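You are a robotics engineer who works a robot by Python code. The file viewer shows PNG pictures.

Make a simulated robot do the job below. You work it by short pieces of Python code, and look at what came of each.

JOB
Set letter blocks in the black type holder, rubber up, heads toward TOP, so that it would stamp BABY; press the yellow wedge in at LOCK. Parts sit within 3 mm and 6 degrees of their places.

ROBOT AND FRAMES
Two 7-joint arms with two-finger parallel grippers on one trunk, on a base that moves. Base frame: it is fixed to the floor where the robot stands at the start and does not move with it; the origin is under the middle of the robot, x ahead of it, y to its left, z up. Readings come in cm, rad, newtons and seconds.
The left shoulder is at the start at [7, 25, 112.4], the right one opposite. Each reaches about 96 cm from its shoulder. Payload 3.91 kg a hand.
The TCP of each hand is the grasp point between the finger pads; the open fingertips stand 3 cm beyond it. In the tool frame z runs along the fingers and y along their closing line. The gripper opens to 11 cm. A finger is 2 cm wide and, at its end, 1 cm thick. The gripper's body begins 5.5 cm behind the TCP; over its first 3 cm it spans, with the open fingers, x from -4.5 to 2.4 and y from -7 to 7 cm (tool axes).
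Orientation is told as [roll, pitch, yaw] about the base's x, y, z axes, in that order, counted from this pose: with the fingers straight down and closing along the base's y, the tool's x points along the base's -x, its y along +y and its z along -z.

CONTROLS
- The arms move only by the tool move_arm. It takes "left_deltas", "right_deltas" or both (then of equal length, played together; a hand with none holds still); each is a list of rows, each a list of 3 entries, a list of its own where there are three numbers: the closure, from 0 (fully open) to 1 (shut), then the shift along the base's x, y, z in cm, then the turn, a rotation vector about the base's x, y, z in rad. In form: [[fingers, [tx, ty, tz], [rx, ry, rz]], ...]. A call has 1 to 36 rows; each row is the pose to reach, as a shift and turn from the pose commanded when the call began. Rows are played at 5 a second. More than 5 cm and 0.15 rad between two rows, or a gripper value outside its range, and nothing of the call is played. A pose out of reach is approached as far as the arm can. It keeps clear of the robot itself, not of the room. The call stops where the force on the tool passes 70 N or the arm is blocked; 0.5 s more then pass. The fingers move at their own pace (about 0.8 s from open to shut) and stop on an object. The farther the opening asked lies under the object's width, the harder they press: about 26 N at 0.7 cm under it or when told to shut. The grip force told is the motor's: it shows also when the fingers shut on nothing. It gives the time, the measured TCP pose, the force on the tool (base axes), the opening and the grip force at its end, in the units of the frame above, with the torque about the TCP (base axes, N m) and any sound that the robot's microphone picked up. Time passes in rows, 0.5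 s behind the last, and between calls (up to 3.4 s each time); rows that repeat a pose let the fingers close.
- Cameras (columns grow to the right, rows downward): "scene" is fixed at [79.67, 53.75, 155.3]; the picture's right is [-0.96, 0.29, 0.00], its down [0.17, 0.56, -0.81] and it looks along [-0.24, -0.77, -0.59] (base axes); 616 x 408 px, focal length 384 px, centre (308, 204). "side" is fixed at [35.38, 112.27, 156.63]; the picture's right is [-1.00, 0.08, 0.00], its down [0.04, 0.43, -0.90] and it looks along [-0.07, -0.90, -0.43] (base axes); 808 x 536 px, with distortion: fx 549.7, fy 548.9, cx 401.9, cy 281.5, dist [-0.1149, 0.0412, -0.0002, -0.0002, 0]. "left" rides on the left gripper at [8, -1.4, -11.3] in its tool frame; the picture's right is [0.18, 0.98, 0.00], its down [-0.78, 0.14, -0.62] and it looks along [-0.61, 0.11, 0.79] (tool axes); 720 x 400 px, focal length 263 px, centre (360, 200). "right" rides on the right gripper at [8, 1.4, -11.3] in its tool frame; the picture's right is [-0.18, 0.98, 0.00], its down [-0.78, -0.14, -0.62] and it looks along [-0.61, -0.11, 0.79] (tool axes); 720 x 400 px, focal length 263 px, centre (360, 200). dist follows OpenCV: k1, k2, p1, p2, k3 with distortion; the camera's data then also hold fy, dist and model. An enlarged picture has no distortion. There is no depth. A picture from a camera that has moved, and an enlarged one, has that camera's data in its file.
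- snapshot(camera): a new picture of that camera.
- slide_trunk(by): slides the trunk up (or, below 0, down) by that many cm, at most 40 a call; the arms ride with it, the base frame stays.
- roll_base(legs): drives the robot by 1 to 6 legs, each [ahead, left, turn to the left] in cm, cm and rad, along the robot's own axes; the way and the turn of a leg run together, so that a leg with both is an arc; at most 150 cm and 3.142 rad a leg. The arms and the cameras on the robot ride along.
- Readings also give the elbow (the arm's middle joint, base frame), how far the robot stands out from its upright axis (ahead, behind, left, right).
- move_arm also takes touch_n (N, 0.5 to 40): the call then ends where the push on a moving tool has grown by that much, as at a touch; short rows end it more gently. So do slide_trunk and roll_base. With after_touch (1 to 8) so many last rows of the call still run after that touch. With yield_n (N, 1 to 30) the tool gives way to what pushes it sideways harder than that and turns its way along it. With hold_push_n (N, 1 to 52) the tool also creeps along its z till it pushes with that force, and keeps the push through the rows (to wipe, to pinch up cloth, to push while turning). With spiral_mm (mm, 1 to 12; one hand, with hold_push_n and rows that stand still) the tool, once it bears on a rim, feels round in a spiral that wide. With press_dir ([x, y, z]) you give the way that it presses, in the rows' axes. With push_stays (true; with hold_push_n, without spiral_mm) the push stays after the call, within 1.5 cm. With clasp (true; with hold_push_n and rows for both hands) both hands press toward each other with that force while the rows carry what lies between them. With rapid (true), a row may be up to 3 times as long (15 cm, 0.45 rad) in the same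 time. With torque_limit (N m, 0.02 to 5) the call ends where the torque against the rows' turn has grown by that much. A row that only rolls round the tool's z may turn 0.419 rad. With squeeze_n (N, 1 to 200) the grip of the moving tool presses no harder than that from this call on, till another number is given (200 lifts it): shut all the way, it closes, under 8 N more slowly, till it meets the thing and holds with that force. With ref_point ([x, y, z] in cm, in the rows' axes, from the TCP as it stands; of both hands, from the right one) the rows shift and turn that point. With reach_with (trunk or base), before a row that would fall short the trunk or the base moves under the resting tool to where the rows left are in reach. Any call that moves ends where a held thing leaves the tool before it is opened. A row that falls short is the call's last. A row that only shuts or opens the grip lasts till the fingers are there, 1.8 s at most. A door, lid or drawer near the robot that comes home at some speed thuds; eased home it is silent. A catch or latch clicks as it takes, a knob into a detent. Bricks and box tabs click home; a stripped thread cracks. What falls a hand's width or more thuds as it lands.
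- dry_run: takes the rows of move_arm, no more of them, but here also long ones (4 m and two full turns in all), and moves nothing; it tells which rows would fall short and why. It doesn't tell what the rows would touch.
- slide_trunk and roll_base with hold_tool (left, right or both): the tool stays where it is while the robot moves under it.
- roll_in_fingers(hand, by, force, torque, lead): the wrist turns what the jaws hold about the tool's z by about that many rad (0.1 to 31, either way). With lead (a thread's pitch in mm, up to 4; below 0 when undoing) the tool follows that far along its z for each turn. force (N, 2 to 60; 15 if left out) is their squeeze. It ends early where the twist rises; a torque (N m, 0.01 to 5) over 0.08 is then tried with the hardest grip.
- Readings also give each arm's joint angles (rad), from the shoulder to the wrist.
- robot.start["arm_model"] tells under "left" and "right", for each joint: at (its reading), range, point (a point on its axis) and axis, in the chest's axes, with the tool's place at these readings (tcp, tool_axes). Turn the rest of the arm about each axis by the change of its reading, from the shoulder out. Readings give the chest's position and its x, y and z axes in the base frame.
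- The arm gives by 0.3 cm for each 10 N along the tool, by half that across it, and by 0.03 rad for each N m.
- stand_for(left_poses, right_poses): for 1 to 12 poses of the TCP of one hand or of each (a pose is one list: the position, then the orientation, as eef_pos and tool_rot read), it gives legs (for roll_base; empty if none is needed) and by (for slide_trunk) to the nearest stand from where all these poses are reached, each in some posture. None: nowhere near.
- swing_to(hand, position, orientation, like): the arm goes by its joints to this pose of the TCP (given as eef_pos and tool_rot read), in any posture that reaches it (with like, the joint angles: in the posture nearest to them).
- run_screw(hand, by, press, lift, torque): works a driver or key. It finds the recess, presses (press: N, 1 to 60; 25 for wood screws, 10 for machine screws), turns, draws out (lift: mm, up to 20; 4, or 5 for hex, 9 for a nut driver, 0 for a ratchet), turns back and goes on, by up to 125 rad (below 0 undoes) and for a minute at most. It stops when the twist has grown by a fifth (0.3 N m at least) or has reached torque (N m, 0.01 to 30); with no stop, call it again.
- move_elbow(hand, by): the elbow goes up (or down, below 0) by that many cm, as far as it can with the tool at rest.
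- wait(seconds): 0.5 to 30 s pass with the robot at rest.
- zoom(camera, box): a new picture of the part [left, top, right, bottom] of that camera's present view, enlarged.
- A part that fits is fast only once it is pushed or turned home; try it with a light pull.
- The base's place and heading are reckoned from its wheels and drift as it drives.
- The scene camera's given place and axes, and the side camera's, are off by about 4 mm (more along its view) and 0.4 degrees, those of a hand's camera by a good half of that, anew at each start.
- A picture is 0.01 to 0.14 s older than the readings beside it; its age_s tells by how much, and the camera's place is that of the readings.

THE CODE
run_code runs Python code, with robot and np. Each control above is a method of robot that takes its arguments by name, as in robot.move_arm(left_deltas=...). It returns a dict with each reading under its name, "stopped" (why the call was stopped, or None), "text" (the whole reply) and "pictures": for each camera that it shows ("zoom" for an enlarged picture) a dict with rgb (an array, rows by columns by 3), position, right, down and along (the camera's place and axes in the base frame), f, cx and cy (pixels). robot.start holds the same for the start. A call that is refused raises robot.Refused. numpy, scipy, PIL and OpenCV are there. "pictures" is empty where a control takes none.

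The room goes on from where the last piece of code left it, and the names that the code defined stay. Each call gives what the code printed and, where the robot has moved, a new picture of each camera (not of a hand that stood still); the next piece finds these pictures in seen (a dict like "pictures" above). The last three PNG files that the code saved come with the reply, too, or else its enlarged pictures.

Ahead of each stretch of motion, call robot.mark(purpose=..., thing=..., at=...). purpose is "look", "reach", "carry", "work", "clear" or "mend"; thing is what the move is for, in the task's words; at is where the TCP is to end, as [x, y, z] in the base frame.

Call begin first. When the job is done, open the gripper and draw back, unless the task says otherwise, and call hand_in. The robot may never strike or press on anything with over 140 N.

Request:
begin()

```text
The code runs in /workdir/runs/start0.
time: 0.0
left_eef_pos: [66.16, 17.47, 108.15]
left_tool_rot: [0.002, 0.002, 0.003]
left_force: [-0.3, 0.5, -0.3]
left_moment: [0.01, -0.01, 0.02]
left_width: 11.02
left_finger_force: 0.1
left_joint angles: [1.529, 0.49, -1.094, 1.417, 1.454, -2.012, 0.892]
left_elbow: [43.18, 42.33, 111.44]
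right_eef_pos: [46.71, -34.27, 111.26]
right_tool_rot: [-0.001, 0.002, -0.001]
right_force: [-0.2, 0.0, -0.5]
right_moment: [-0.03, -0.03, -0.02]
right_width: 11.0
right_finger_force: 0.0
right_joint angles: [1.628, 1.129, -1.114, 2.025, -1.309, 2.011, -2.182]
right_elbow: [26.07, -60.09, 114.58]
trunk travel left (down, up): [-55.9, 38.1]
robot x, y, heading: [-0.14, 0.43, 0.005]
stands out: [71.9, 29.0, 50.8, 68.6]
chest position: [0.41, -0.09, 112.32]
chest axes: [[1.0, 0.0, -0.004], [0.0, 1.0, 0.0008], [0.004, -0.0008, 1.0]]
at 0 s; pictures: scene, right, left, side
```

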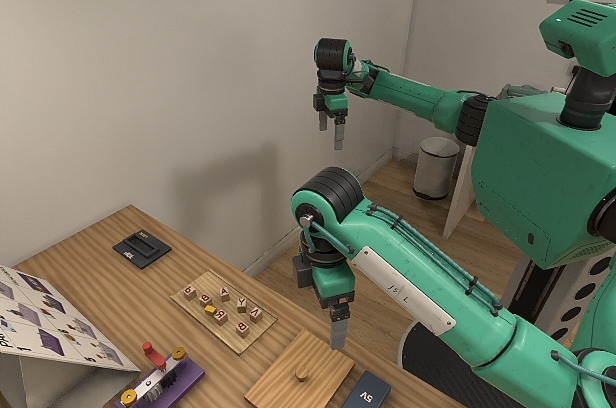

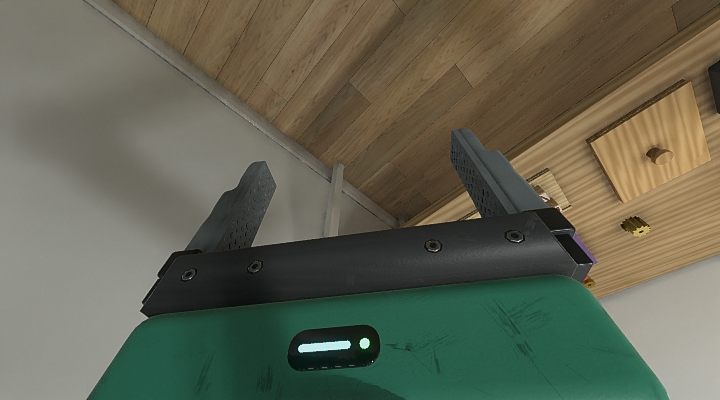

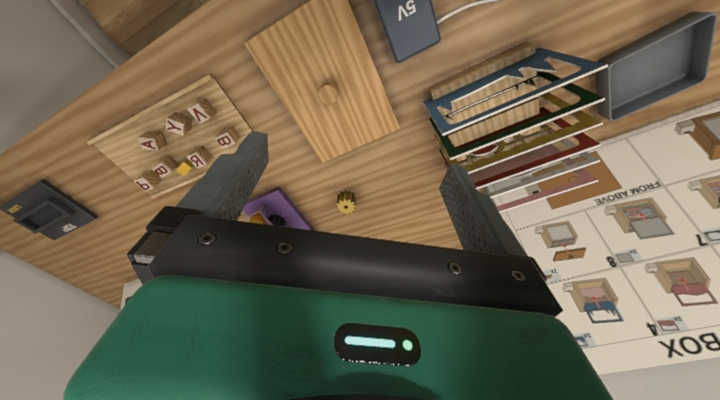

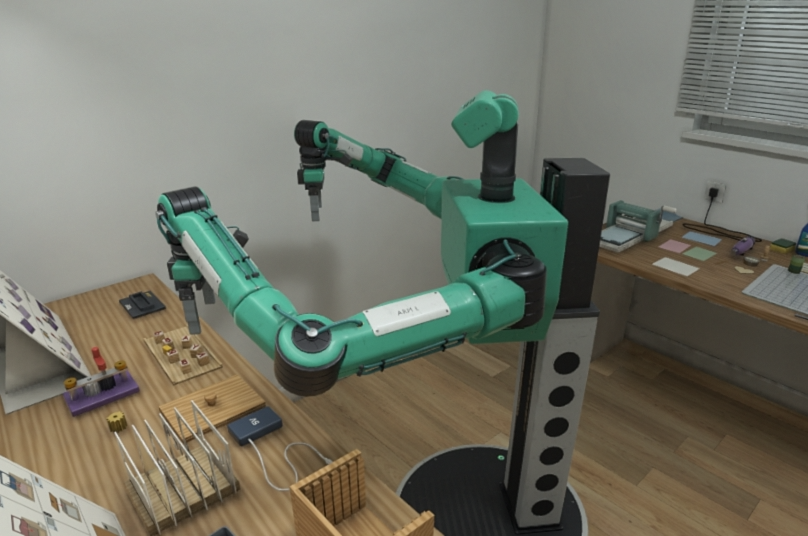

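```python
print(robot.start.keys())
for k,v in robot.start['pictures'].items():
    print(k,{a:b for a,b in v.items() if a!='rgb'})
print(robot.start['arm_model'])
z1=robot.zoom(camera='scene',box=[100,215,190,280])
z2=robot.zoom(camera='scene',box=[165,262,285,360])
z3=robot.zoom(camera='left',box=[80,70,260,210])
```

```text
dict_keys(['stopped', 'text', 'time', 'left_eef_pos', 'left_tool_rot', 'left_force', 'left_moment', 'left_width', 'left_finger_force', 'left_joint angles', 'left_elbow', 'right_eef_pos', 'right_tool_rot', 'right_force', 'right_moment', 'right_width', 'right_finger_force', 'right_joint angles', 'right_elbow', 'trunk travel left (down, up)', 'robot x, y, heading', 'stands out', 'chest position', 'chest axes', 'pictures', 'arm_model'])
scene {'position': array([ 79.67,  53.75, 155.3 ]), 'right': array([-0.9558,  0.2941,  0.    ]), 'down': array([ 0.1731,  0.5628, -0.8083]), 'along': array([-0.2377, -0.7725, -0.5888]), 'f': 383.6, 'cx': 308.0, 'cy': 204.0, 'age_s': 0.048}
right {'position': array([ 38.76, -32.97, 122.58]), 'right': array([0.1765, 0.9843, 0.0015]), 'down': array([ 0.7764, -0.1402,  0.6144]), 'along': array([ 0.605 , -0.1073, -0.789 ]), 'f': 263.4, 'cx': 360.0, 'cy': 200.0, 'age_s': 0.033}
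left {'position': array([ 58.4 ,  15.89, 119.63]), 'right': array([-1.806e-01,  9.836e-01,  3.000e-04]), 'down': array([0.7767, 0.1424, 0.6135]), 'along': array([ 0.6033,  0.1111, -0.7897]), 'f': 263.4, 'cx': 360.0, 'cy': 200.0, 'age_s': 0.048}
side {'position': array([ 35.38, 112.27, 156.63]), 'right': array([-0.9966,  0.0822,  0.    ]), 'down': array([ 0.0352,  0.427 , -0.9036]), 'along': array([-0.0743, -0.9005, -0.4285]), 'f': 549.7, 'cx': 401.9, 'cy': 281.5, 'fy': 548.9, 'dist': array([-0.1149,  0.0412, -0.0002, -0.0002,  0.    ]), 'model': 'radial', 'age_s': 0.036}
{'left': {'at': [1.52838, 0.49061, -1.09485, 1.41738, 1.45299, -2.01289, 0.89186], 'range': [[-1.15192, 2.96706], [-0.40143, 2.56563], [-2.56563, 2.56563], [0.03491, 2.51327], [-2.86234, 2.86234], [-2.00713, 2.00713], [-3.00197, 3.00197]], 'point': [[6.55, 17.53, 0.05], [6.55, 25.09, 0.04], [17.13, 30.74, -0.37], [42.68, 42.37, -0.44], [50.99, 35.22, 4.47], [65.22, 17.55, 15.34], [65.26, 17.55, 9.84]], 'axis': [[0.0, -1.0, 0.0008], [0.0383, 0.0008, 0.9993], [-0.8814, -0.4712, 0.0342], [0.1817, -0.4049, -0.8961], [-0.5657, 0.7024, -0.432], [-0.7775, -0.6289, -0.0046], [-0.0065, 0.0007, 1.0]], 'slides': [False, False, False, False, False, False, False], 'tcp': [65.34, 17.54, -3.66], 'tool_axes': [[-1.0, -0.0013, -0.0065], [-0.0013, 1.0, -0.0007], [0.0065, -0.0007, -1.0]]}, 'right': {'at': [1.62787, 1.12853, -1.11317, 2.02511, -1.3097, 2.01062, -2.18096], 'range': [[-1.15192, 2.96706], [-0.40143, 2.56563], [-2.56563, 2.56563], [0.03491, 2.51327], [-2.86234, 2.86234], [-2.00713, 2.00713], [-3.00197, 3.00197]], 'point': [[6.55, -17.35, 0.07], [6.55, -24.91, 0.08], [11.68, -35.76, 0.4], [25.2, -60.29, 2.13], [32.76, -52.8, 7.68], [45.73, -34.13, 18.47], [45.77, -34.13, 12.97]], 'axis': [[0.0, -1.0, 0.0008], [0.0609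, -0.0008, -0.9981], [0.4272, -0.9038, 0.0268], [-0.4533, -0.1884, 0.8712], [0.5155, 0.7419, 0.4287], [-0.8195, 0.573, -0.0062], [0.0069, -0.0008, -1.0]], 'slides': [False, False, False, False, False, False, False], 'tcp': [45.87, -34.15, -0.53], 'tool_axes': [[-1.0, -0.0001, -0.0069], [-0.0001, 1.0, -0.0008], [0.0069, -0.0008, -1.0]]}}
at 0 s; pictures: 002_zoom.png, 003_zoom.png, 004_zoom.png
```

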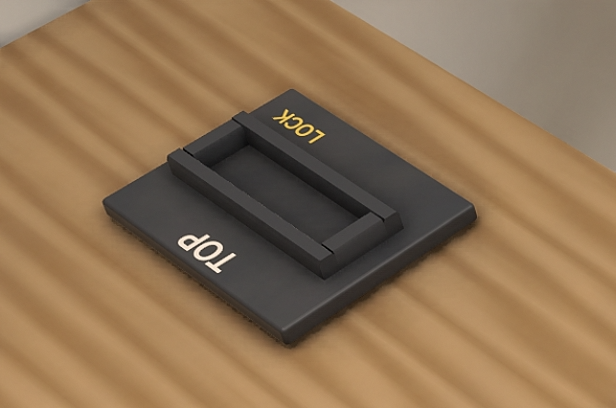

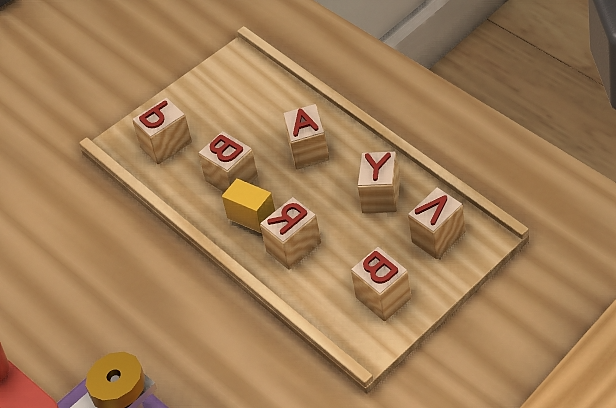

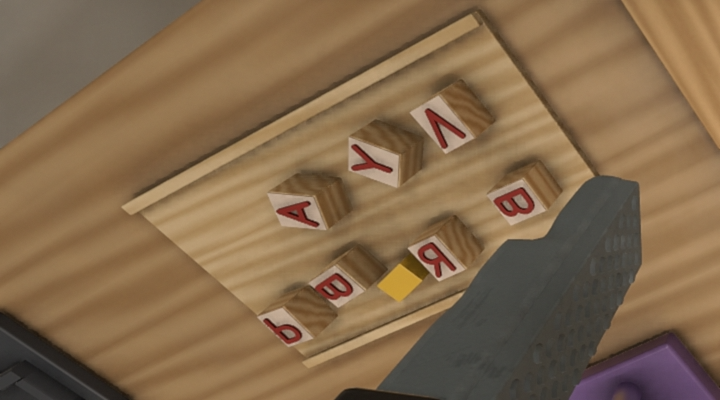

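```python
import cv2, pickle
from PIL import Image
from scipy.spatial.transform import Rotation as Rot
def ray(p,u,v):
    if 'dist' in p and p.get('dist') is not None:
        K=np.array([[p['f'],0,p['cx']],[0,p.get('fy',p['f']),p['cy']],[0,0,1]])
        x,y=cv2.undistortPoints(np.array([[[u,v]]],float),K,np.array(p['dist']))[0,0]
    else:
        x=(u-p['cx'])/p['f']; y=(v-p['cy'])/p.get('fy',p['f'])
    d=np.array(p['right'])*x+np.array(p['down'])*y+np.array(p['along'])
    return np.array(p['position'],float), d/np.linalg.norm(d)
def onz(p,u,v,z):
    o,d=ray(p,u,v); return o+d*(z-o[2])/d[2]
def proj(p,X):
    X=np.array(X,float)-p['position']
    z=X@p['along']
    return np.stack([p['cx']+p['f']*(X@p['right'])/z, p['cy']+p.get('fy',p['f'])*(X@p['down'])/z],-1)
def tri(obs):
    A=np.zeros((3,3));b=np.zeros(3);rs=[]
    for p,u,v in obs:
        o,d=ray(p,u,v);M=np.eye(3)-np.outer(d,d);A+=M;b+=M@o;rs.append((M,o))
    X=np.linalg.solve(A,b)
    return X,[round(float(np.linalg.norm(M@(X-o))),2) for M,o in rs]
def zm(cam,box):
    return robot.zoom(camera=cam,box=box)['pictures']['zoom']
def save(p,name,s=1):
    im=p['rgb'] if isinstance(p,dict) else p
    if s!=1: im=cv2.resize(im,None,fx=s,fy=s,interpolation=cv2.INTER_CUBIC)
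    Image.fromarray(im).save(name)
sH=z1['pictures']['zoom']; sB=z2['pictures']['zoom']; lB=z3['pictures']['zoom']
for p in (sH,sB,lB): print({a:b for a,b in p.items() if a!='rgb'})
lH=zm('left',[0,170,126,240])
dH=zm('side',[100,272,190,332])
dB=zm('side',[130,315,242,390])
```

```text
{'position': array([ 79.67,  53.75, 155.3 ]), 'right': array([-0.9558,  0.2941,  0.    ]), 'down': array([ 0.1731,  0.5628, -0.8083]), 'along': array([-0.2377, -0.7725, -0.5888]), 'f': 2408.0, 'cx': 1331.1, 'cy': -69.0, 'age_s': 0.048}
{'position': array([ 79.67,  53.75, 155.3 ]), 'right': array([-0.9558,  0.2941,  0.    ]), 'down': array([ 0.1731,  0.5628, -0.8083]), 'along': array([-0.2377, -0.7725, -0.5888]), 'f': 1597.2, 'cx': 653.6, 'cy': -241.5, 'age_s': 0.048}
{'position': array([ 58.4 ,  15.89, 119.63]), 'right': array([-1.806e-01,  9.836e-01,  3.000e-04]), 'down': array([0.7767, 0.1424, 0.6135]), 'along': array([ 0.6033,  0.1111, -0.7897]), 'f': 752.6, 'cx': 902.9, 'cy': 371.4, 'age_s': 0.048}
at 0 s; pictures: 005_zoom.png, 006_zoom.png, 007_zoom.png
```

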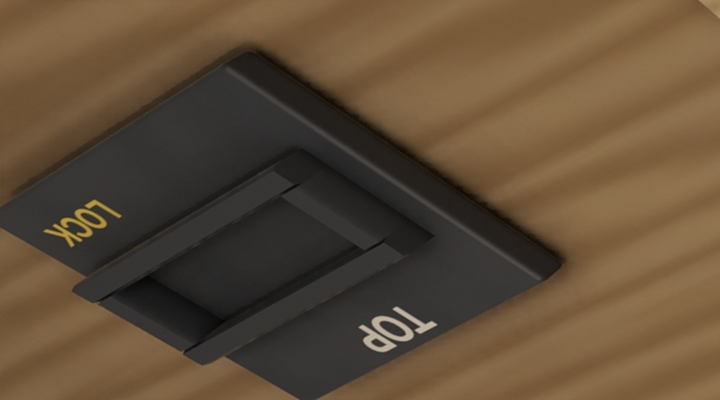

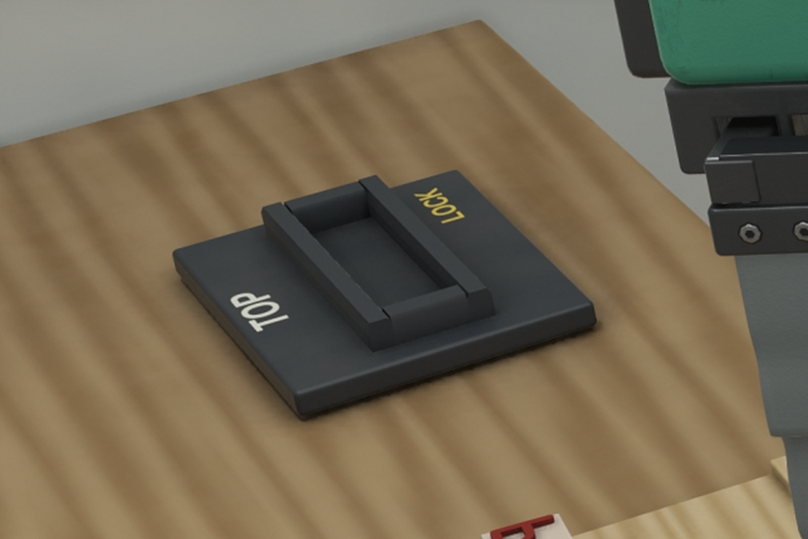

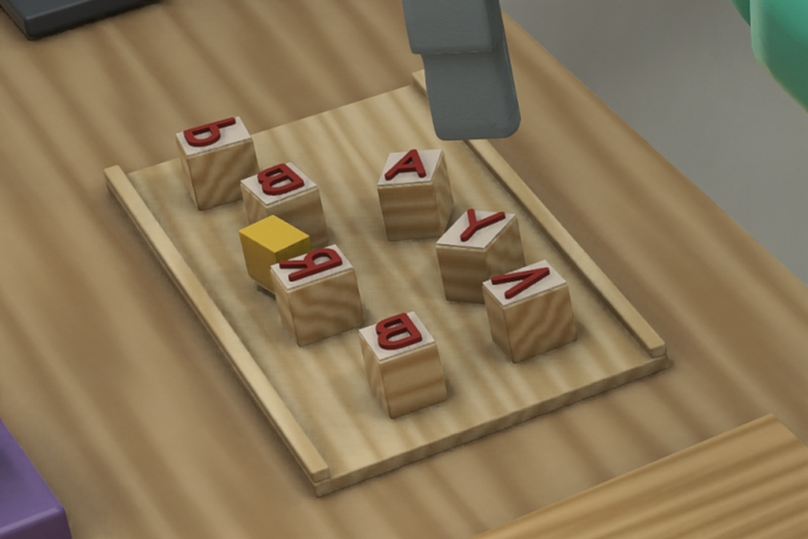

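```python
pts={
'plate TOP far':[(sH,103,201),(dH,173,252)],
'plate LOCK far':[(sH,292,89),(dH,457,170)],
'plate LOCK near':[(sH,475,207),(dH,594,305),(lH,228,65)],
'plate TOP near':[(sH,285,332),(dH,298,397),(lH,543,278)],
'L in far':[(sH,232,117),(dH,360,180),(lH,97,303)],
'L out far':[(sH,243,111),(dH,376,176),(lH,73,290)],
'L out near':[(sH,397,212),(dH,489,289),(lH,274,167)],
'L in near':[(sH,385,219),(dH,469,293),(lH,297,184)],
'T out far':[(sH,167,155),(dH,262,207),(lH,204,365)],
'T in far':[(sH,180,148),(dH,281,203),(lH,184,354)],
'T in near':[(sH,335,254),(dH,388,318),(lH,384,241)],
'T out near':[(sH,322,261),(dH,368,323),(lH,403,255)],
'A apex':[(sB,301,109),(dB,414,151),(lB,276,211)],
'Y foot':[(sB,375,180),(dB,462,238),(lB,391,170)],
'V apex':[(sB,445,196),(dB,549,270),(lB,464,136)],
'wedge top':[(sB,247,194),(dB,274,234),(lB,400,282)],
}
for k,o in pts.items():
    X,r=tri(o);print(k,X.round(2),r)
```

```text
plate TOP far [108.72 -38.02  82.45] [0.34, 0.34]
plate LOCK far [100.91 -43.65  82.55] [0.29, 0.29]
plate LOCK near [ 92.94 -33.25  82.14] [0.25, 0.3, 0.06]
plate TOP near [100.87 -27.9   81.87] [0.32, 0.39, 0.09]
L in far [103.28 -41.36  83.29] [0.31, 0.32, 0.1]
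L out far [102.87 -41.84  83.2 ] [0.29, 0.36, 0.1]
L out near [ 96.05 -32.72  83.13] [0.27, 0.32, 0.07]
L in near [ 96.52 -32.21  83.27] [0.28, 0.32, 0.06]
T out far [106.01 -39.62  83.18] [0.31, 0.38, 0.11]
T in far [105.47 -39.93  83.2 ] [0.32, 0.38, 0.09]
T in near [ 98.6  -30.66  83.24] [0.29, 0.39, 0.1]
T out near [ 99.13 -30.33  83.25] [0.31, 0.4, 0.1]
A apex [ 80.97 -12.44  84.09] [0.28, 0.33, 0.16]
Y foot [77.66 -6.23 83.95] [0.24, 0.27, 0.16]
V apex [74.11 -2.16 85.31] [0.64, 0.69, 0.65]
wedge top [84.58 -7.42 83.75] [0.29, 0.32, 0.1]
at 0 s; pictures: none, as the robot has not moved
```

```python
S=robot.start['pictures']['scene'];D=robot.start['pictures']['side'];L0=robot.start['pictures']['left'];R0=robot.start['pictures']['right']
print('corner',tri([(S,131,205),(dH,480,20)]))
for uv in [(131,205),(250,276),(400,367),(470,407),(14,266)]: print(uv,onz(S,*uv,81.2).round(1))
print('floor/wall')
for uv in [(253,277),(300,237),(392,158),(416,163)]: print(uv,onz(S,*uv,0).round(1))
print('base disc')
for uv in [(398,360),(412,325),(403,340)]: print(uv,onz(S,*uv,20).round(1),onz(S,*uv,30).round(1))
print('stand', tri([(S,139,370),(D,91,375)]), onz(D,0,272,105), onz(S,0,266,100))
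a=zm('scene',[190,292,236,323]); sW=a
dW=zm('side',[150,335,190,362])
lW=zm('left',[160,155,210,183])
```

```text
corner (array([105.06113111, -58.43457415,  81.98062574]), [0.23, 0.23])
(131, 205) [105.2 -60.   81.2]
(250, 276) [ 73.6 -17.4  81.2]
(400, 367) [48.4 17.  81.2]
(470, 407) [39.6 28.2 81.2]
(14, 266) [133.5 -39.7  81.2]
floor/wall
(253, 277) [ 65.5 -94.2   0. ]
(300, 237) [  31.8 -118.5    0. ]
(392, 158) [ -68.  -191.1    0. ]
(416, 163) [ -82.7 -178.     0. ]
base disc
(398, 360) [ 21.9 -16.2  20. ] [ 26.2 -11.1  30. ]
(412, 325) [  8.8 -28.9  20. ] [ 14.  -22.8  30. ]
(403, 340) [ 15.8 -23.6  20. ] [ 20.5 -17.8  30. ]
stand (array([99.59049743,  3.49350182, 83.45170894]), [0.21, 0.21]) [122.43463117  -9.47842913 105.        ] [122.53826291 -16.78713452 100.        ]
at 0 s; pictures: 008_zoom.png, 009_zoom.png, 010_zoom.png
```

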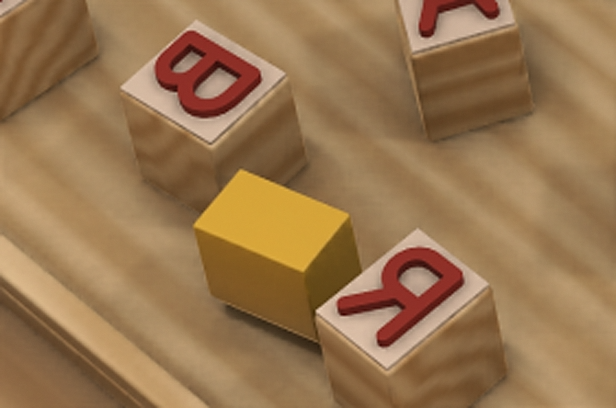

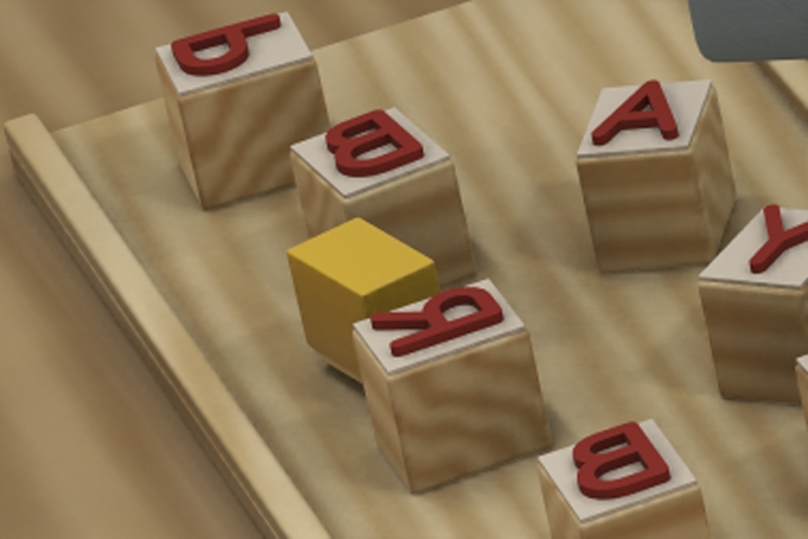

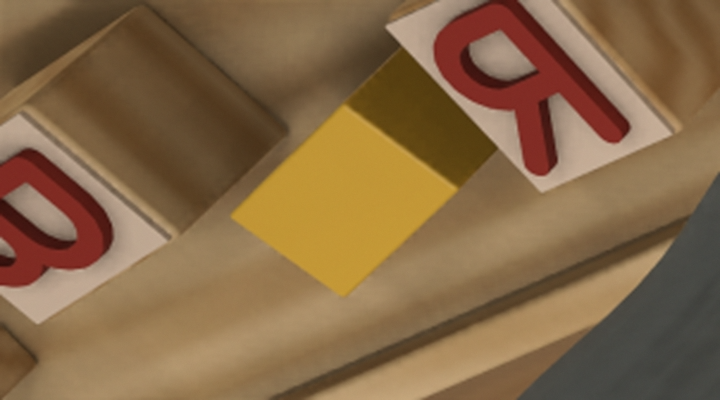

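```python
sA=zm('scene',[216,283,262,314]); sB2=zm('scene',[222,312,268,343]); dA=zm('side',[172,340,217,370])
```

```text
at 0 s; pictures: 011_zoom.png, 012_zoom.png, 013_zoom.png
```

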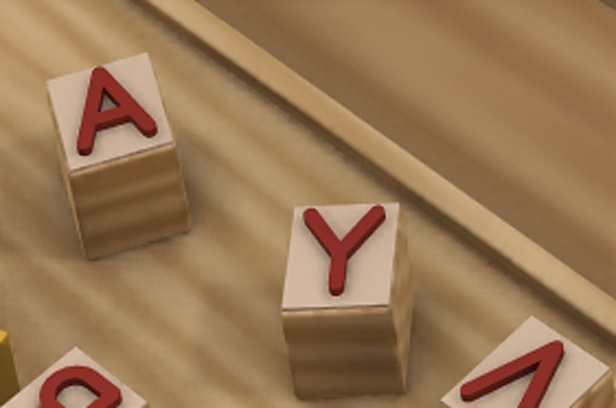

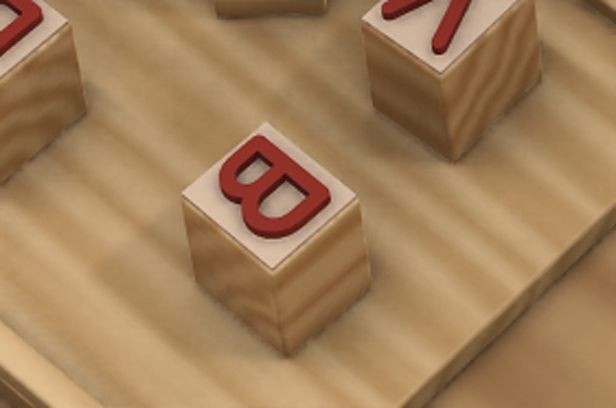

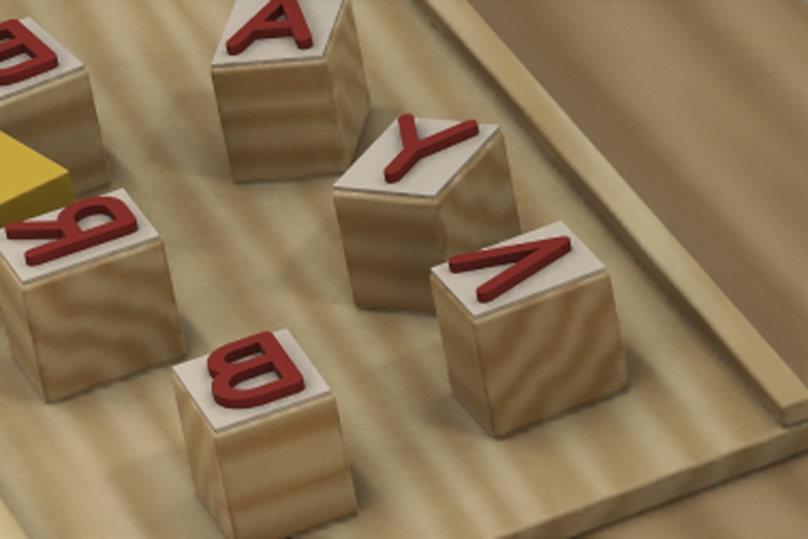

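```python
lA=zm('left',[128,110,200,152]); lB2=zm('left',[200,125,250,153]); lB1=zm('left',[128,155,191,193])
```

```text
at 0 s; pictures: 014_zoom.png, 015_zoom.png, 016_zoom.png
```

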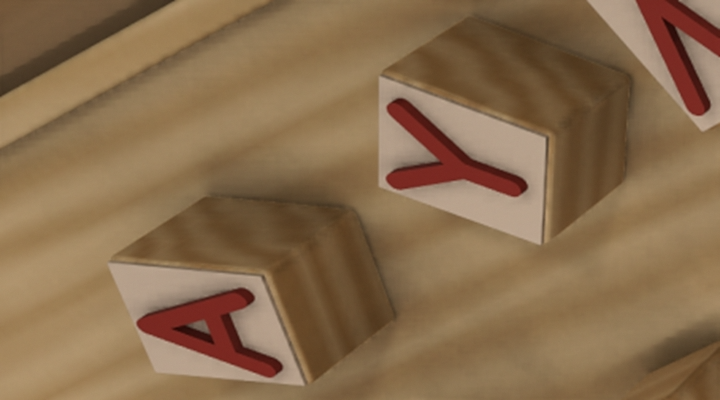

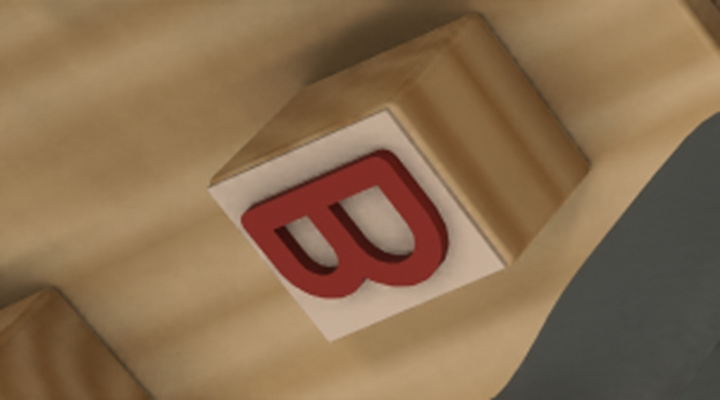

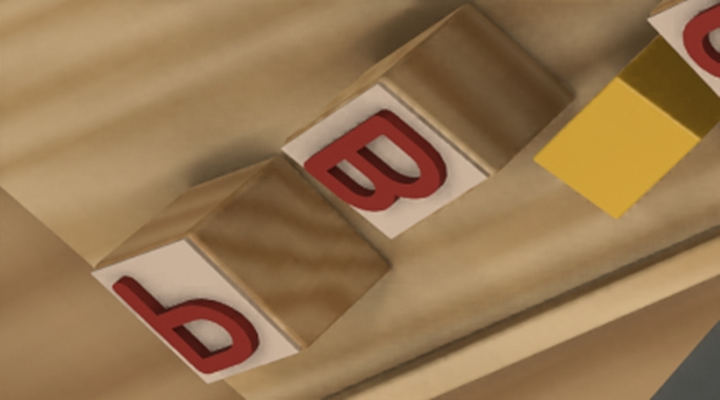

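```python
from scipy.optimize import least_squares
for p in (sH,sB,sW,sA,sB2): p['cam']='scene'
for p in (dH,dB,dW,dA): p['cam']='side'
for p in (lH,lB,lW,lA,lB1,lB2): p['cam']='left'
for k in ['A apex','Y foot','V apex','wedge top']: pts.pop(k,None)
pts.update({
'A HL':[(sA,47,79),(dW,602,88),(lA,157,371)],'A HR':[(sA,148,53),(dW,711,80),(lA,108,263)],'A FR':[(sA,174,141),(dW,695,150),(lA,263,276)],'A FL':[(sA,70,169),(dW,578,155),(lA,305,384)],
'Y HL':[(sA,293,206),(lA,379,186)],'Y HR':[(sA,398,203),(dA,499,125),(lA,380,76)],'Y FR':[(sA,390,305),(dA,437,195),(lA,547,137)],'Y FL':[(sA,282,307),(dA,334,186),(lA,542,244)],
'B2 HL':[(sB2,182,194),(dA,173,367),(lB2,331,341)],'B2 HR':[(sB2,266,123),(dA,288,328),(lB2,209,188)],'B2 FR':[(sB2,357,196),(dA,331,390),(lB2,387,109)],'B2 FL':[(sB2,273,268),(dA,216,431),(lB2,503,267)],
'B1 HL':[(sW,121,88),(dW,291,147),(lB1,392,238)],'B1 HR':[(sW,196,20),(dW,394,108),(lB1,283,150)],'B1 FR':[(sW,286,76),(dW,449,155),(lB1,380,84)],'B1 FL':[(sW,211,143),(dW,345,196),(lB1,489,175)],
'W HR':[(sW,241,170),(dW,358,217),(lW,231,216)],'W FR':[(sW,349,213),(dW,433,259),(lW,346,104)],'W FL':[(sW,304,271),(dW,363,294),(lW,458,188)],'W HL':[(sW,195,226),(dW,288,251),(lW,344,297)],
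'R HL':[(sW,418,229),(dW,489,279),(lW,387,27)],'R HR':[(sW,491,283),(dW,526,328)],'R FR':[(sW,387,368),(dW,388,372),(lW,673,132)],'R FL':[(sW,316,313),(dW,353,323),(lW,543,191)],
'P HL':[(dW,179,93),(lB1,299,349)],'P HR':[(dW,156,47),(lB1,208,383)],'P FR':[(dW,288,12),(lB1,92,273)],'P FL':[(dW,312,56),(lB1,186,239)],
'A bot FL':[(sA,89,259),(dW,602,271),(lA,396,316)],
'B2 bot FL':[(sB2,287,357),(lB2,591,167)],
'B2 bot FR':[(sB2,372,288),(dA,358,512),(lB2,476,12)],
})
def adj(p,c):
    q=dict(p);Rm=Rot.from_rotvec(c[3:]).as_matrix()
    q['position']=p['position']+c[:3]
    for k in('right','down','along'): q[k]=Rm@p[k]
    return q
names=list(pts);cams=['scene','side','left']
def res(x):
    C={c:x[6*i:6*i+6] for i,c in enumerate(cams)};P=x[18:].reshape(-1,3);r=[]
    for n,X in zip(names,P):
        for p,u,v in pts[n]:
            r+=list((proj(adj(p,C[p['cam']]),X)-[u,v])/(4 if 'plate' in n or 'bot' in n else 1.5))
    for c in cams:
        s=0.55 if c=='left' else 1
        r+=list(C[c][:3]/(0.3*s))+list(C[c][3:]/(0.005*s))
    return np.array(r)
x0=np.r_[np.zeros(18),np.concatenate([tri(pts[n])[0] for n in names])]
sol=least_squares(res,x0,loss='soft_l1')
CC={c:sol.x[6*i:6*i+6] for i,c in enumerate(cams)}
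print({c:v.round(4) for c,v in CC.items()},np.sqrt(np.mean(sol.fun**2)))
P3=dict(zip(names,sol.x[18:].reshape(-1,3)))
for n in names:
    if n.split()[1] not in('HL','HR','FR','FL'): print(n,P3[n].round(2))
BL={}
for b in ['Y','A','B1','B2','W','R','P']:
    HL,HR,FR,FL=[P3[b+' '+k] for k in('HL','HR','FR','FL')]
    c=(HL+HR+FR+FL)/4;h=(HL+HR-FR-FL)/2;r=(HR+FR-HL-FL)/2
    a1=np.degrees(np.arctan2(h[1],h[0]));a2=np.degrees(np.arctan2(r[0],-r[1]))
    BL[b]=(c,(a1+a2)/2)
    print(b,c.round(2),'head',a1.round(1),a2.round(1),'len',np.linalg.norm(h).round(2),'wid',np.linalg.norm(r).round(2))
for uv in [(431,268),(563,222),(606,268),(474,318)]: print('V',onz(adj(dA,CC['side']),*uv,BL['Y'][0][2]).round(2))
```

```text
{'scene': array([ 0.1457,  0.2765,  0.0471, -0.0004, -0.0052,  0.0053]), 'side': array([ 2.31e-01, -7.29e-02, -3.47e-02,  1.40e-03,  2.00e-04, -9.00e-04]), 'left': array([-0.1162, -0.0413, -0.0036,  0.0002,  0.0002,  0.0006])} 0.45544565947535426
plate TOP far [110.32 -40.44  80.76]
plate LOCK far [102.37 -46.3   80.8 ]
plate LOCK near [ 94.04 -35.05  80.78]
plate TOP near [102.01 -29.3   80.7 ]
L in far [104.57 -43.2   82.02]
L out far [104.2  -43.82  81.88]
L out near [ 97.17 -34.39  81.86]
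L in near [ 97.63 -33.83  82.03]
T out far [107.33 -41.39  81.95]
T in far [106.8  -41.73  81.96]
T in near [ 99.76 -32.24  82.01]
T out near [100.29 -31.9   82.04]
A bot FL [ 82.43 -11.23  80.43]
B2 bot FL [79.12  0.52 80.44]
B2 bot FR [77.5  -0.54 80.4 ]
Y [78.   -7.86 82.88] head -102.9 -104.6 len 2.33 wid 1.91
A [ 81.59 -12.5   82.85] head -85.2 -85.5 len 2.26 wid 1.9
B1 [ 86.18 -11.69  82.88] head -50.1 -50.5 len 2.3 wid 1.87
B2 [78.94 -0.98 82.9 ] head -57.3 -57.8 len 2.28 wid 1.89
W [85.26 -8.12 82.91] head -42.1 -41.1 len 2.39 wid 1.36
R [83.23 -5.75 82.88] head -146.0 -145.4 len 2.31 wid 1.88
P [ 89.72 -15.44  82.87] head 29.6 29.8 len 2.28 wid 1.88
V [76.83 -4.17 82.88]
V [74.93 -5.46 82.88]
V [73.84 -3.92 82.88]
V [75.7  -2.54 82.88]
at 0 s; pictures: none, as the robot has not moved
```

```python
U=np.array([0.591,-0.807,0]);V=np.array([0.807,0.591,0])
def uvz(X): return np.round([X@U,X@V,X[2]],1)
def onplane(p,u,v,n,c):
    o,d=ray(p,u,v); return o+d*(c-o@n)/(d@n)
print('panel bottom',uvz(onz(S,139,370,81)),uvz(onz(S,45,281,81)),uvz(onz(D,91,375,81)))
print('panel edge',uvz(onplane(S,0,352,U,59)),uvz(onplane(D,0,316,U,59)))
print('cards',[ (uvz(t[0]),t[1]) for t in [tri([(D,192,402),(L0,424,102)]),tri([(D,175,409),(L0,428,118)])]])
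for uv in [(240,487),(150,533),(125,490),(365,507)]: print(uv,uvz(onz(D,*uv,80)))
print('box top',uvz(onplane(D,358,451,U,onz(D,365,507,81)@U)))
poses=[[78,-7.9,85,0,0,np.radians(-194)],[79,-1,85,0,0,np.radians(-147)],[86,-11.7,85,0,0,np.radians(-140)],[100,-34.5,85,0,0,np.radians(-53.5)],[104.5,-41,85,0,0,np.radians(-53.5)],[104.5,-41,95,0,0,np.radians(-143.5)]]
print(robot.stand_for(right_poses=poses))
```

```text
panel bottom [57.9 81.8 81. ] [98.9 81.8 81. ] [60.2 82.2 81. ]
panel edge [ 59.   96.8 105.1] [ 59.   96.1 102.8]
cards [(array([20. , 69.2, 90.3]), [1.44, 1.44]), (array([20.3, 72.1, 89.7]), [2.03, 2.03])]
(240, 487) [ 5.  69.6 80. ]
(150, 533) [ 5.2 86.4 80. ]
(125, 490) [17.8 86.8 80. ]
(365, 507) [-13.5  54.8  80. ]
box top [-14.2  56.1  94.5]
{'stopped': None, 'text': 'legs: [[37.5, -7.5, 0.0]]\nby: 0.0', 'legs': [[37.5, -7.5, 0.0]], 'by': 0.0, 'pictures': {}}
at 0 s; pictures: scene, side
```

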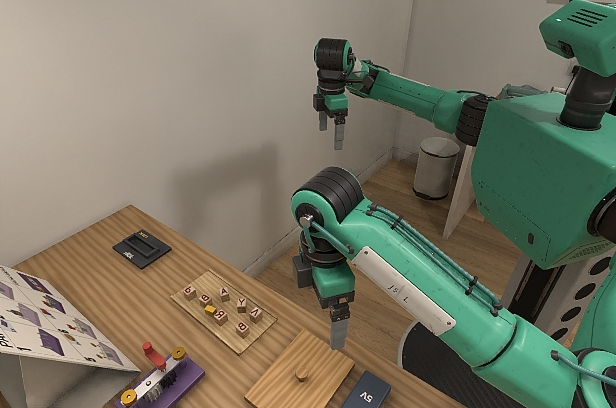

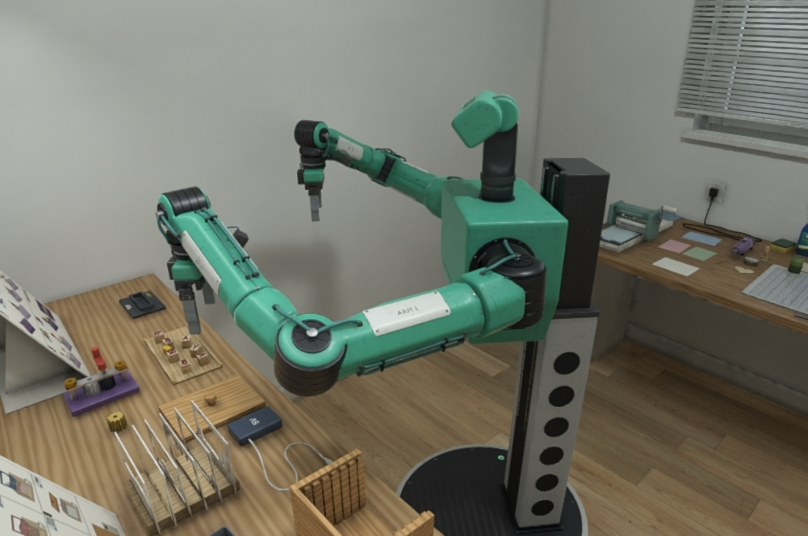

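```python
pb=[uvz(onz(L0,*uv,80.5)) for uv in [(720,100),(600,140),(490,185)]];print(pb)
assert min(p[1] for p in pb)>84
robot.mark(purpose='reach',thing='letter block Y',at=[86,-14,111])
r=robot.roll_base(legs=[[22.2,-22.8,0.64]])
print(r['text'])
```

```text
[array([-20.2,  90.1,  80.5]), array([-4.9, 89.7, 80.5]), array([12.3, 91. , 80.5])]
time: 2.5
left_eef_pos: [70.97, 38.69, 108.04]
left_tool_rot: [0.002, 0.004, 0.641]
left_force: [0.0, -0.1, 0.1]
left_moment: [-0.03, 0.0, 0.01]
left_width: 11.02
left_finger_force: 0.1
left_joint angles: [1.529, 0.489, -1.096, 1.414, 1.452, -2.014, 0.89]
left_elbow: [37.4, 45.04, 111.45]
right_eef_pos: [86.05, -14.39, 111.22]
right_tool_rot: [0.001, 0.005, 0.638]
right_force: [0.4, 0.6, 0.3]
right_moment: [0.02, -0.04, -0.01]
right_width: 11.0
right_finger_force: 0.1
right_joint angles: [1.627, 1.129, -1.114, 2.023, -1.309, 2.011, -2.182]
right_elbow: [84.68, -47.72, 114.38]
trunk travel left (down, up): [-55.9, 38.1]
robot x, y, heading: [27.94, -14.82, 0.637]
stands out: [72.1, 29.0, 50.7, 68.6]
chest position: [28.46, -14.55, 112.31]
chest axes: [[0.8029, 0.5962, -0.0046], [-0.5962, 0.8029, 0.0011], [0.0043, 0.0018, 1.0]]
at 3 s; pictures: scene, right, left, side
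```

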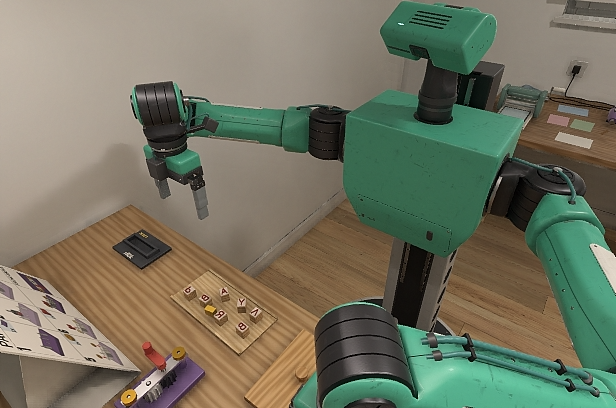

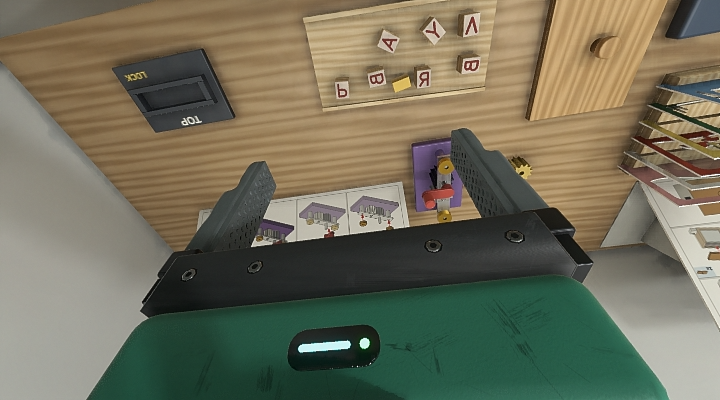

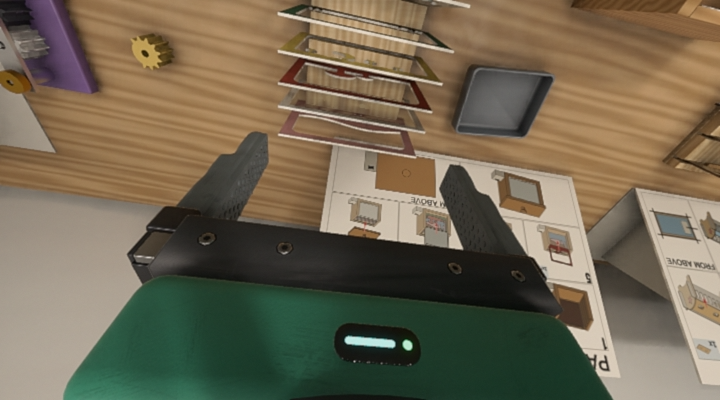

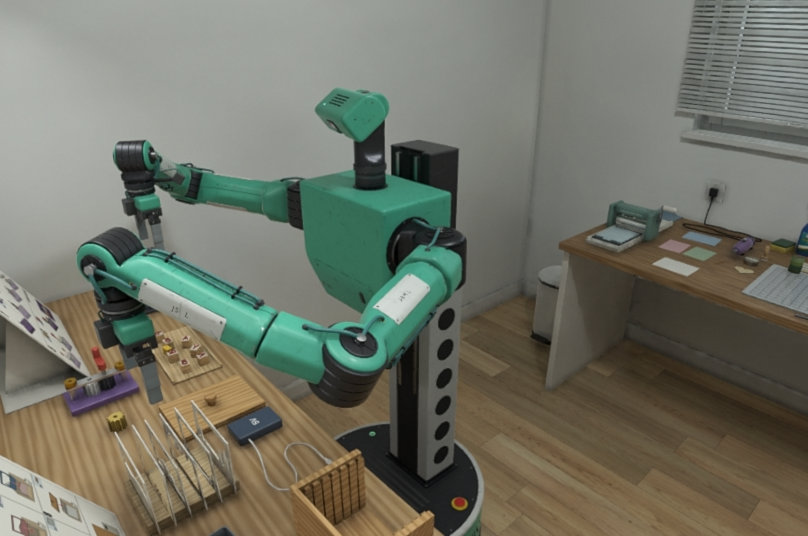

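```python
st1=r
r1H=zm('right',[100,45,250,135]); r1A=zm('right',[366,5,492,75]); r1B=zm('right',[325,45,445,112])
```

```text
at 3 s; pictures: 021_zoom.png, 022_zoom.png, 023_zoom.png
```

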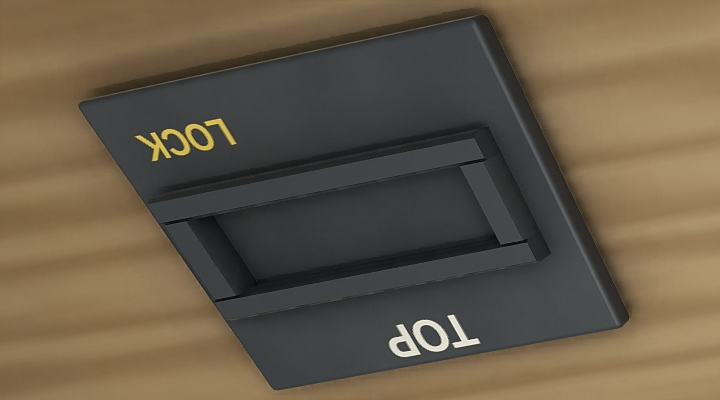

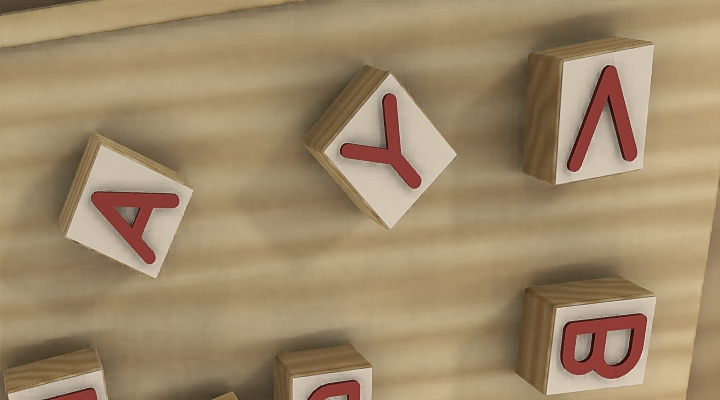

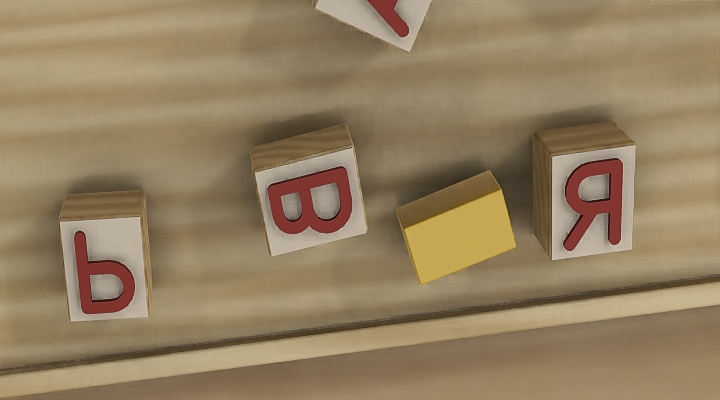

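```python
def tag(p,view):
    p['cam']='right';p['view']=view;return p
for p in (r1H,r1A,r1B): tag(p,'r1')
def add(p,d):
    for k,uv in d.items(): pts.setdefault(k,[]).append((p,)+tuple(uv))
add(r1H,{'L out far':(148,204),'L in far':(160,224),'L out near':(475,138),'L in near':(485,160),'T in far':(215,302),'T out far':(225,320),'T in near':(526,241),'T out near':(536,261),
 'plate LOCK far':(80,103),'plate LOCK near':(477,18),'plate TOP near':(620,325),'plate TOP far':(274,389)})
add(r1A,{'A HR':(102,143),'A HL':(66,236),'A FR':(193,189),'A FL':(157,279),'Y HR':(390,72),'Y HL':(324,151),'Y FL':(390,229),'Y FR':(457,154),'B2 HR':(556,308),'B2 HL':(547,394),'B2 FR':(656,296),'B2 FL':(643,384)})
add(r1B,{'B1 HR':(254,172),'B1 HL':(272,256),'B1 FR':(352,148),'B1 FL':(367,232),'W HR':(404,229),'W HL':(422,284),'W FR':(501,189),'W FL':(516,247),'R HL':(552,156),'R HR':(635,146),'R FR':(631,249),'R FL':(552,260),'P FR':(61,222),'P FL':(140,217),'P HL':(148,317),'P HR':(71,321)})
def camfix(p,G):
    q=dict(p)
    if p['cam']=='right':
        M=np.stack([p['right'],p['down'],p['along']],1);c=G['right']
        M2=M@Rot.from_rotvec(c[3:]).as_matrix()
        q['position']=p['position']+M@c[:3]
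        q['right'],q['down'],q['along']=M2.T
        if p.get('view') in G: q=adj(q,G[p['view']])
        return q
    q=adj(p,G[p['cam']]);o=G['odo'];Rm=Rot.from_rotvec(o[3:]).as_matrix();c0=np.array([28,-15,0.])
    q['position']=Rm@(q['position']-c0)+c0+o[:3]
    for k in('right','down','along'): q[k]=Rm@q[k]
    return q
def bundle(show=True):
    global G,P3,BL
    names=[n for n in pts if len(pts[n])>1]
    pics={id(p):p for n in names for p,_,_ in pts[n]}
    views=sorted({p['view'] for p in pics.values() if 'view' in p})
    keys=['scene','side','left','right','odo']+views
    sig={'scene':[.3]*3+[.005]*3,'side':[.3]*3+[.005]*3,'left':[.2]*3+[.003]*3,'right':[.17,.17,.25]+[.003]*3,'odo':[1,1,.05,.001,.001,.02]}
    for v in views: sig[v]=[.03]*3+[.001]*3
    nk=6*len(keys)
    ob={i:([],[],[]) for i in pics}
    for j,n in enumerate(names):
        for p,u,v in pts[n]:
            o=ob[id(p)];o[0].append(j);o[1].append((u,v));o[2].append(6 if 'plate' in n or 'bot' in n else (2.5 if n[0] in 'LT' else 1.5))
    def f(x):
        g={k:x[6*i:6*i+6] for i,k in enumerate(keys)};P=x[nk:].reshape(-1,3);r=[]
        for i,p in pics.items():
            j,uv,s=ob[i];r.append(((proj(camfix(p,g),P[j])-np.array(uv))/np.array(s)[:,None]).ravel())
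        for k in keys: r.append(g[k]/np.array(sig[k]))
        return np.concatenate(r)
    x0=np.r_[np.zeros(nk),np.concatenate([P3[n] if n in P3 else tri(pts[n])[0] for n in names])]
    s=least_squares(f,x0,loss='soft_l1',x_scale='jac')
    G={k:s.x[6*i:6*i+6] for i,k in enumerate(keys)};P3=dict(zip(names,s.x[nk:].reshape(-1,3)))
    print({c:v.round(4).tolist() for c,v in G.items()},np.sqrt(np.mean(s.fun**2)))
    for n in names:
        if n.split()[1] not in('HL','HR','FR','FL') and show: print(n,P3[n].round(2))
    for b in ['Y','A','B1','B2','W','R','P']:
        HL,HR,FR,FL=[P3[b+' '+k] for k in('HL','HR','FR','FL')]
        c=(HL+HR+FR+FL)/4;h=(HL+HR-FR-FL)/2;r=(HR+FR-HL-FL)/2
        a1=np.degrees(np.arctan2(h[1],h[0]));a2=np.degrees(np.arctan2(r[0],-r[1]))
        BL[b]=(c,(a1+a2)/2)
        print(b,c.round(2),'head',a1.round(1),a2.round(1),'len',np.linalg.norm(h).round(2),'wid',np.linalg.norm(r).round(2))
bundle()
last=st1
def pose(r=None):
    r=r or last
    return np.array(r['right_eef_pos'],float),Rot.from_euler('xyz',r['right_tool_rot'])
p0,R0_=pose()
def drow(p,psi): return [0.67,list(np.array(p)-p0),[0,0,np.radians(psi)-0.638]]
print(robot.dry_run(right_deltas=[drow([82,-11,100],-80),drow([78,-8,90],-194),drow([78,-8,85],-194),drow([78,-8,90],-194),drow([100,-35,90],-53.5),drow([104,-41,85],-53.5),drow([104,-41,87],-143.5),drow([79,-1,85],-147)])['text'])
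```

```text
{'scene': [0.1681, 0.2133, 0.1373, -0.0006, -0.004, 0.0039], 'side': [0.2663, -0.0664, -0.0839, -0.0005, 0.0009, -0.0013], 'left': [-0.2471, -0.0527, 0.0496, -0.0009, -0.0015, 0.0013], 'right': [0.0011, -0.0289, 0.0918, 0.0003, 0.0016, 0.0011], 'odo': [-0.0444, -0.0631, 0.0042, -0.0002, -0.0002, -0.0033], 'r1': [0.0, 0.0001, -0.0015, 0.0002, 0.0001, 0.0]} 0.44418002430380604
plate TOP far [109.86 -40.48  81.19]
plate LOCK far [101.87 -46.22  81.27]
plate LOCK near [ 93.66 -35.04  81.21]
plate TOP near [101.64 -29.36  81.13]
L in far [104.18 -43.28  82.41]
L out far [103.69 -43.66  82.4 ]
L out near [ 96.74 -34.27  82.38]
L in near [ 97.27 -33.85  82.44]
T out far [106.89 -41.4   82.39]
T in far [106.33 -41.7   82.41]
T in near [ 99.42 -32.34  82.39]
T out near [ 99.92 -31.94  82.45]
A bot FL [ 82.22 -11.36  80.76]
B2 bot FL [78.97  0.33 80.72]
B2 bot FR [77.36 -0.72 80.68]
Y [77.81 -7.99 83.2 ] head -103.9 -104.4 len 2.29 wid 1.9
A [ 81.37 -12.6   83.2 ] head -85.5 -85.7 len 2.27 wid 1.89
B1 [ 85.96 -11.84  83.19] head -50.3 -50.0 len 2.3 wid 1.87
B2 [78.79 -1.16 83.17] head -57.5 -57.6 len 2.28 wid 1.88
W [85.07 -8.29 83.19] head -42.2 -41.3 len 2.36 wid 1.36
R [83.05 -5.92 83.17] head -146.5 -145.9 len 2.29 wid 1.88
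P [ 89.46 -15.57  83.21] head 29.3 29.5 len 2.28 wid 1.87
every row is in reach
at 3 s; pictures: scene, side
```

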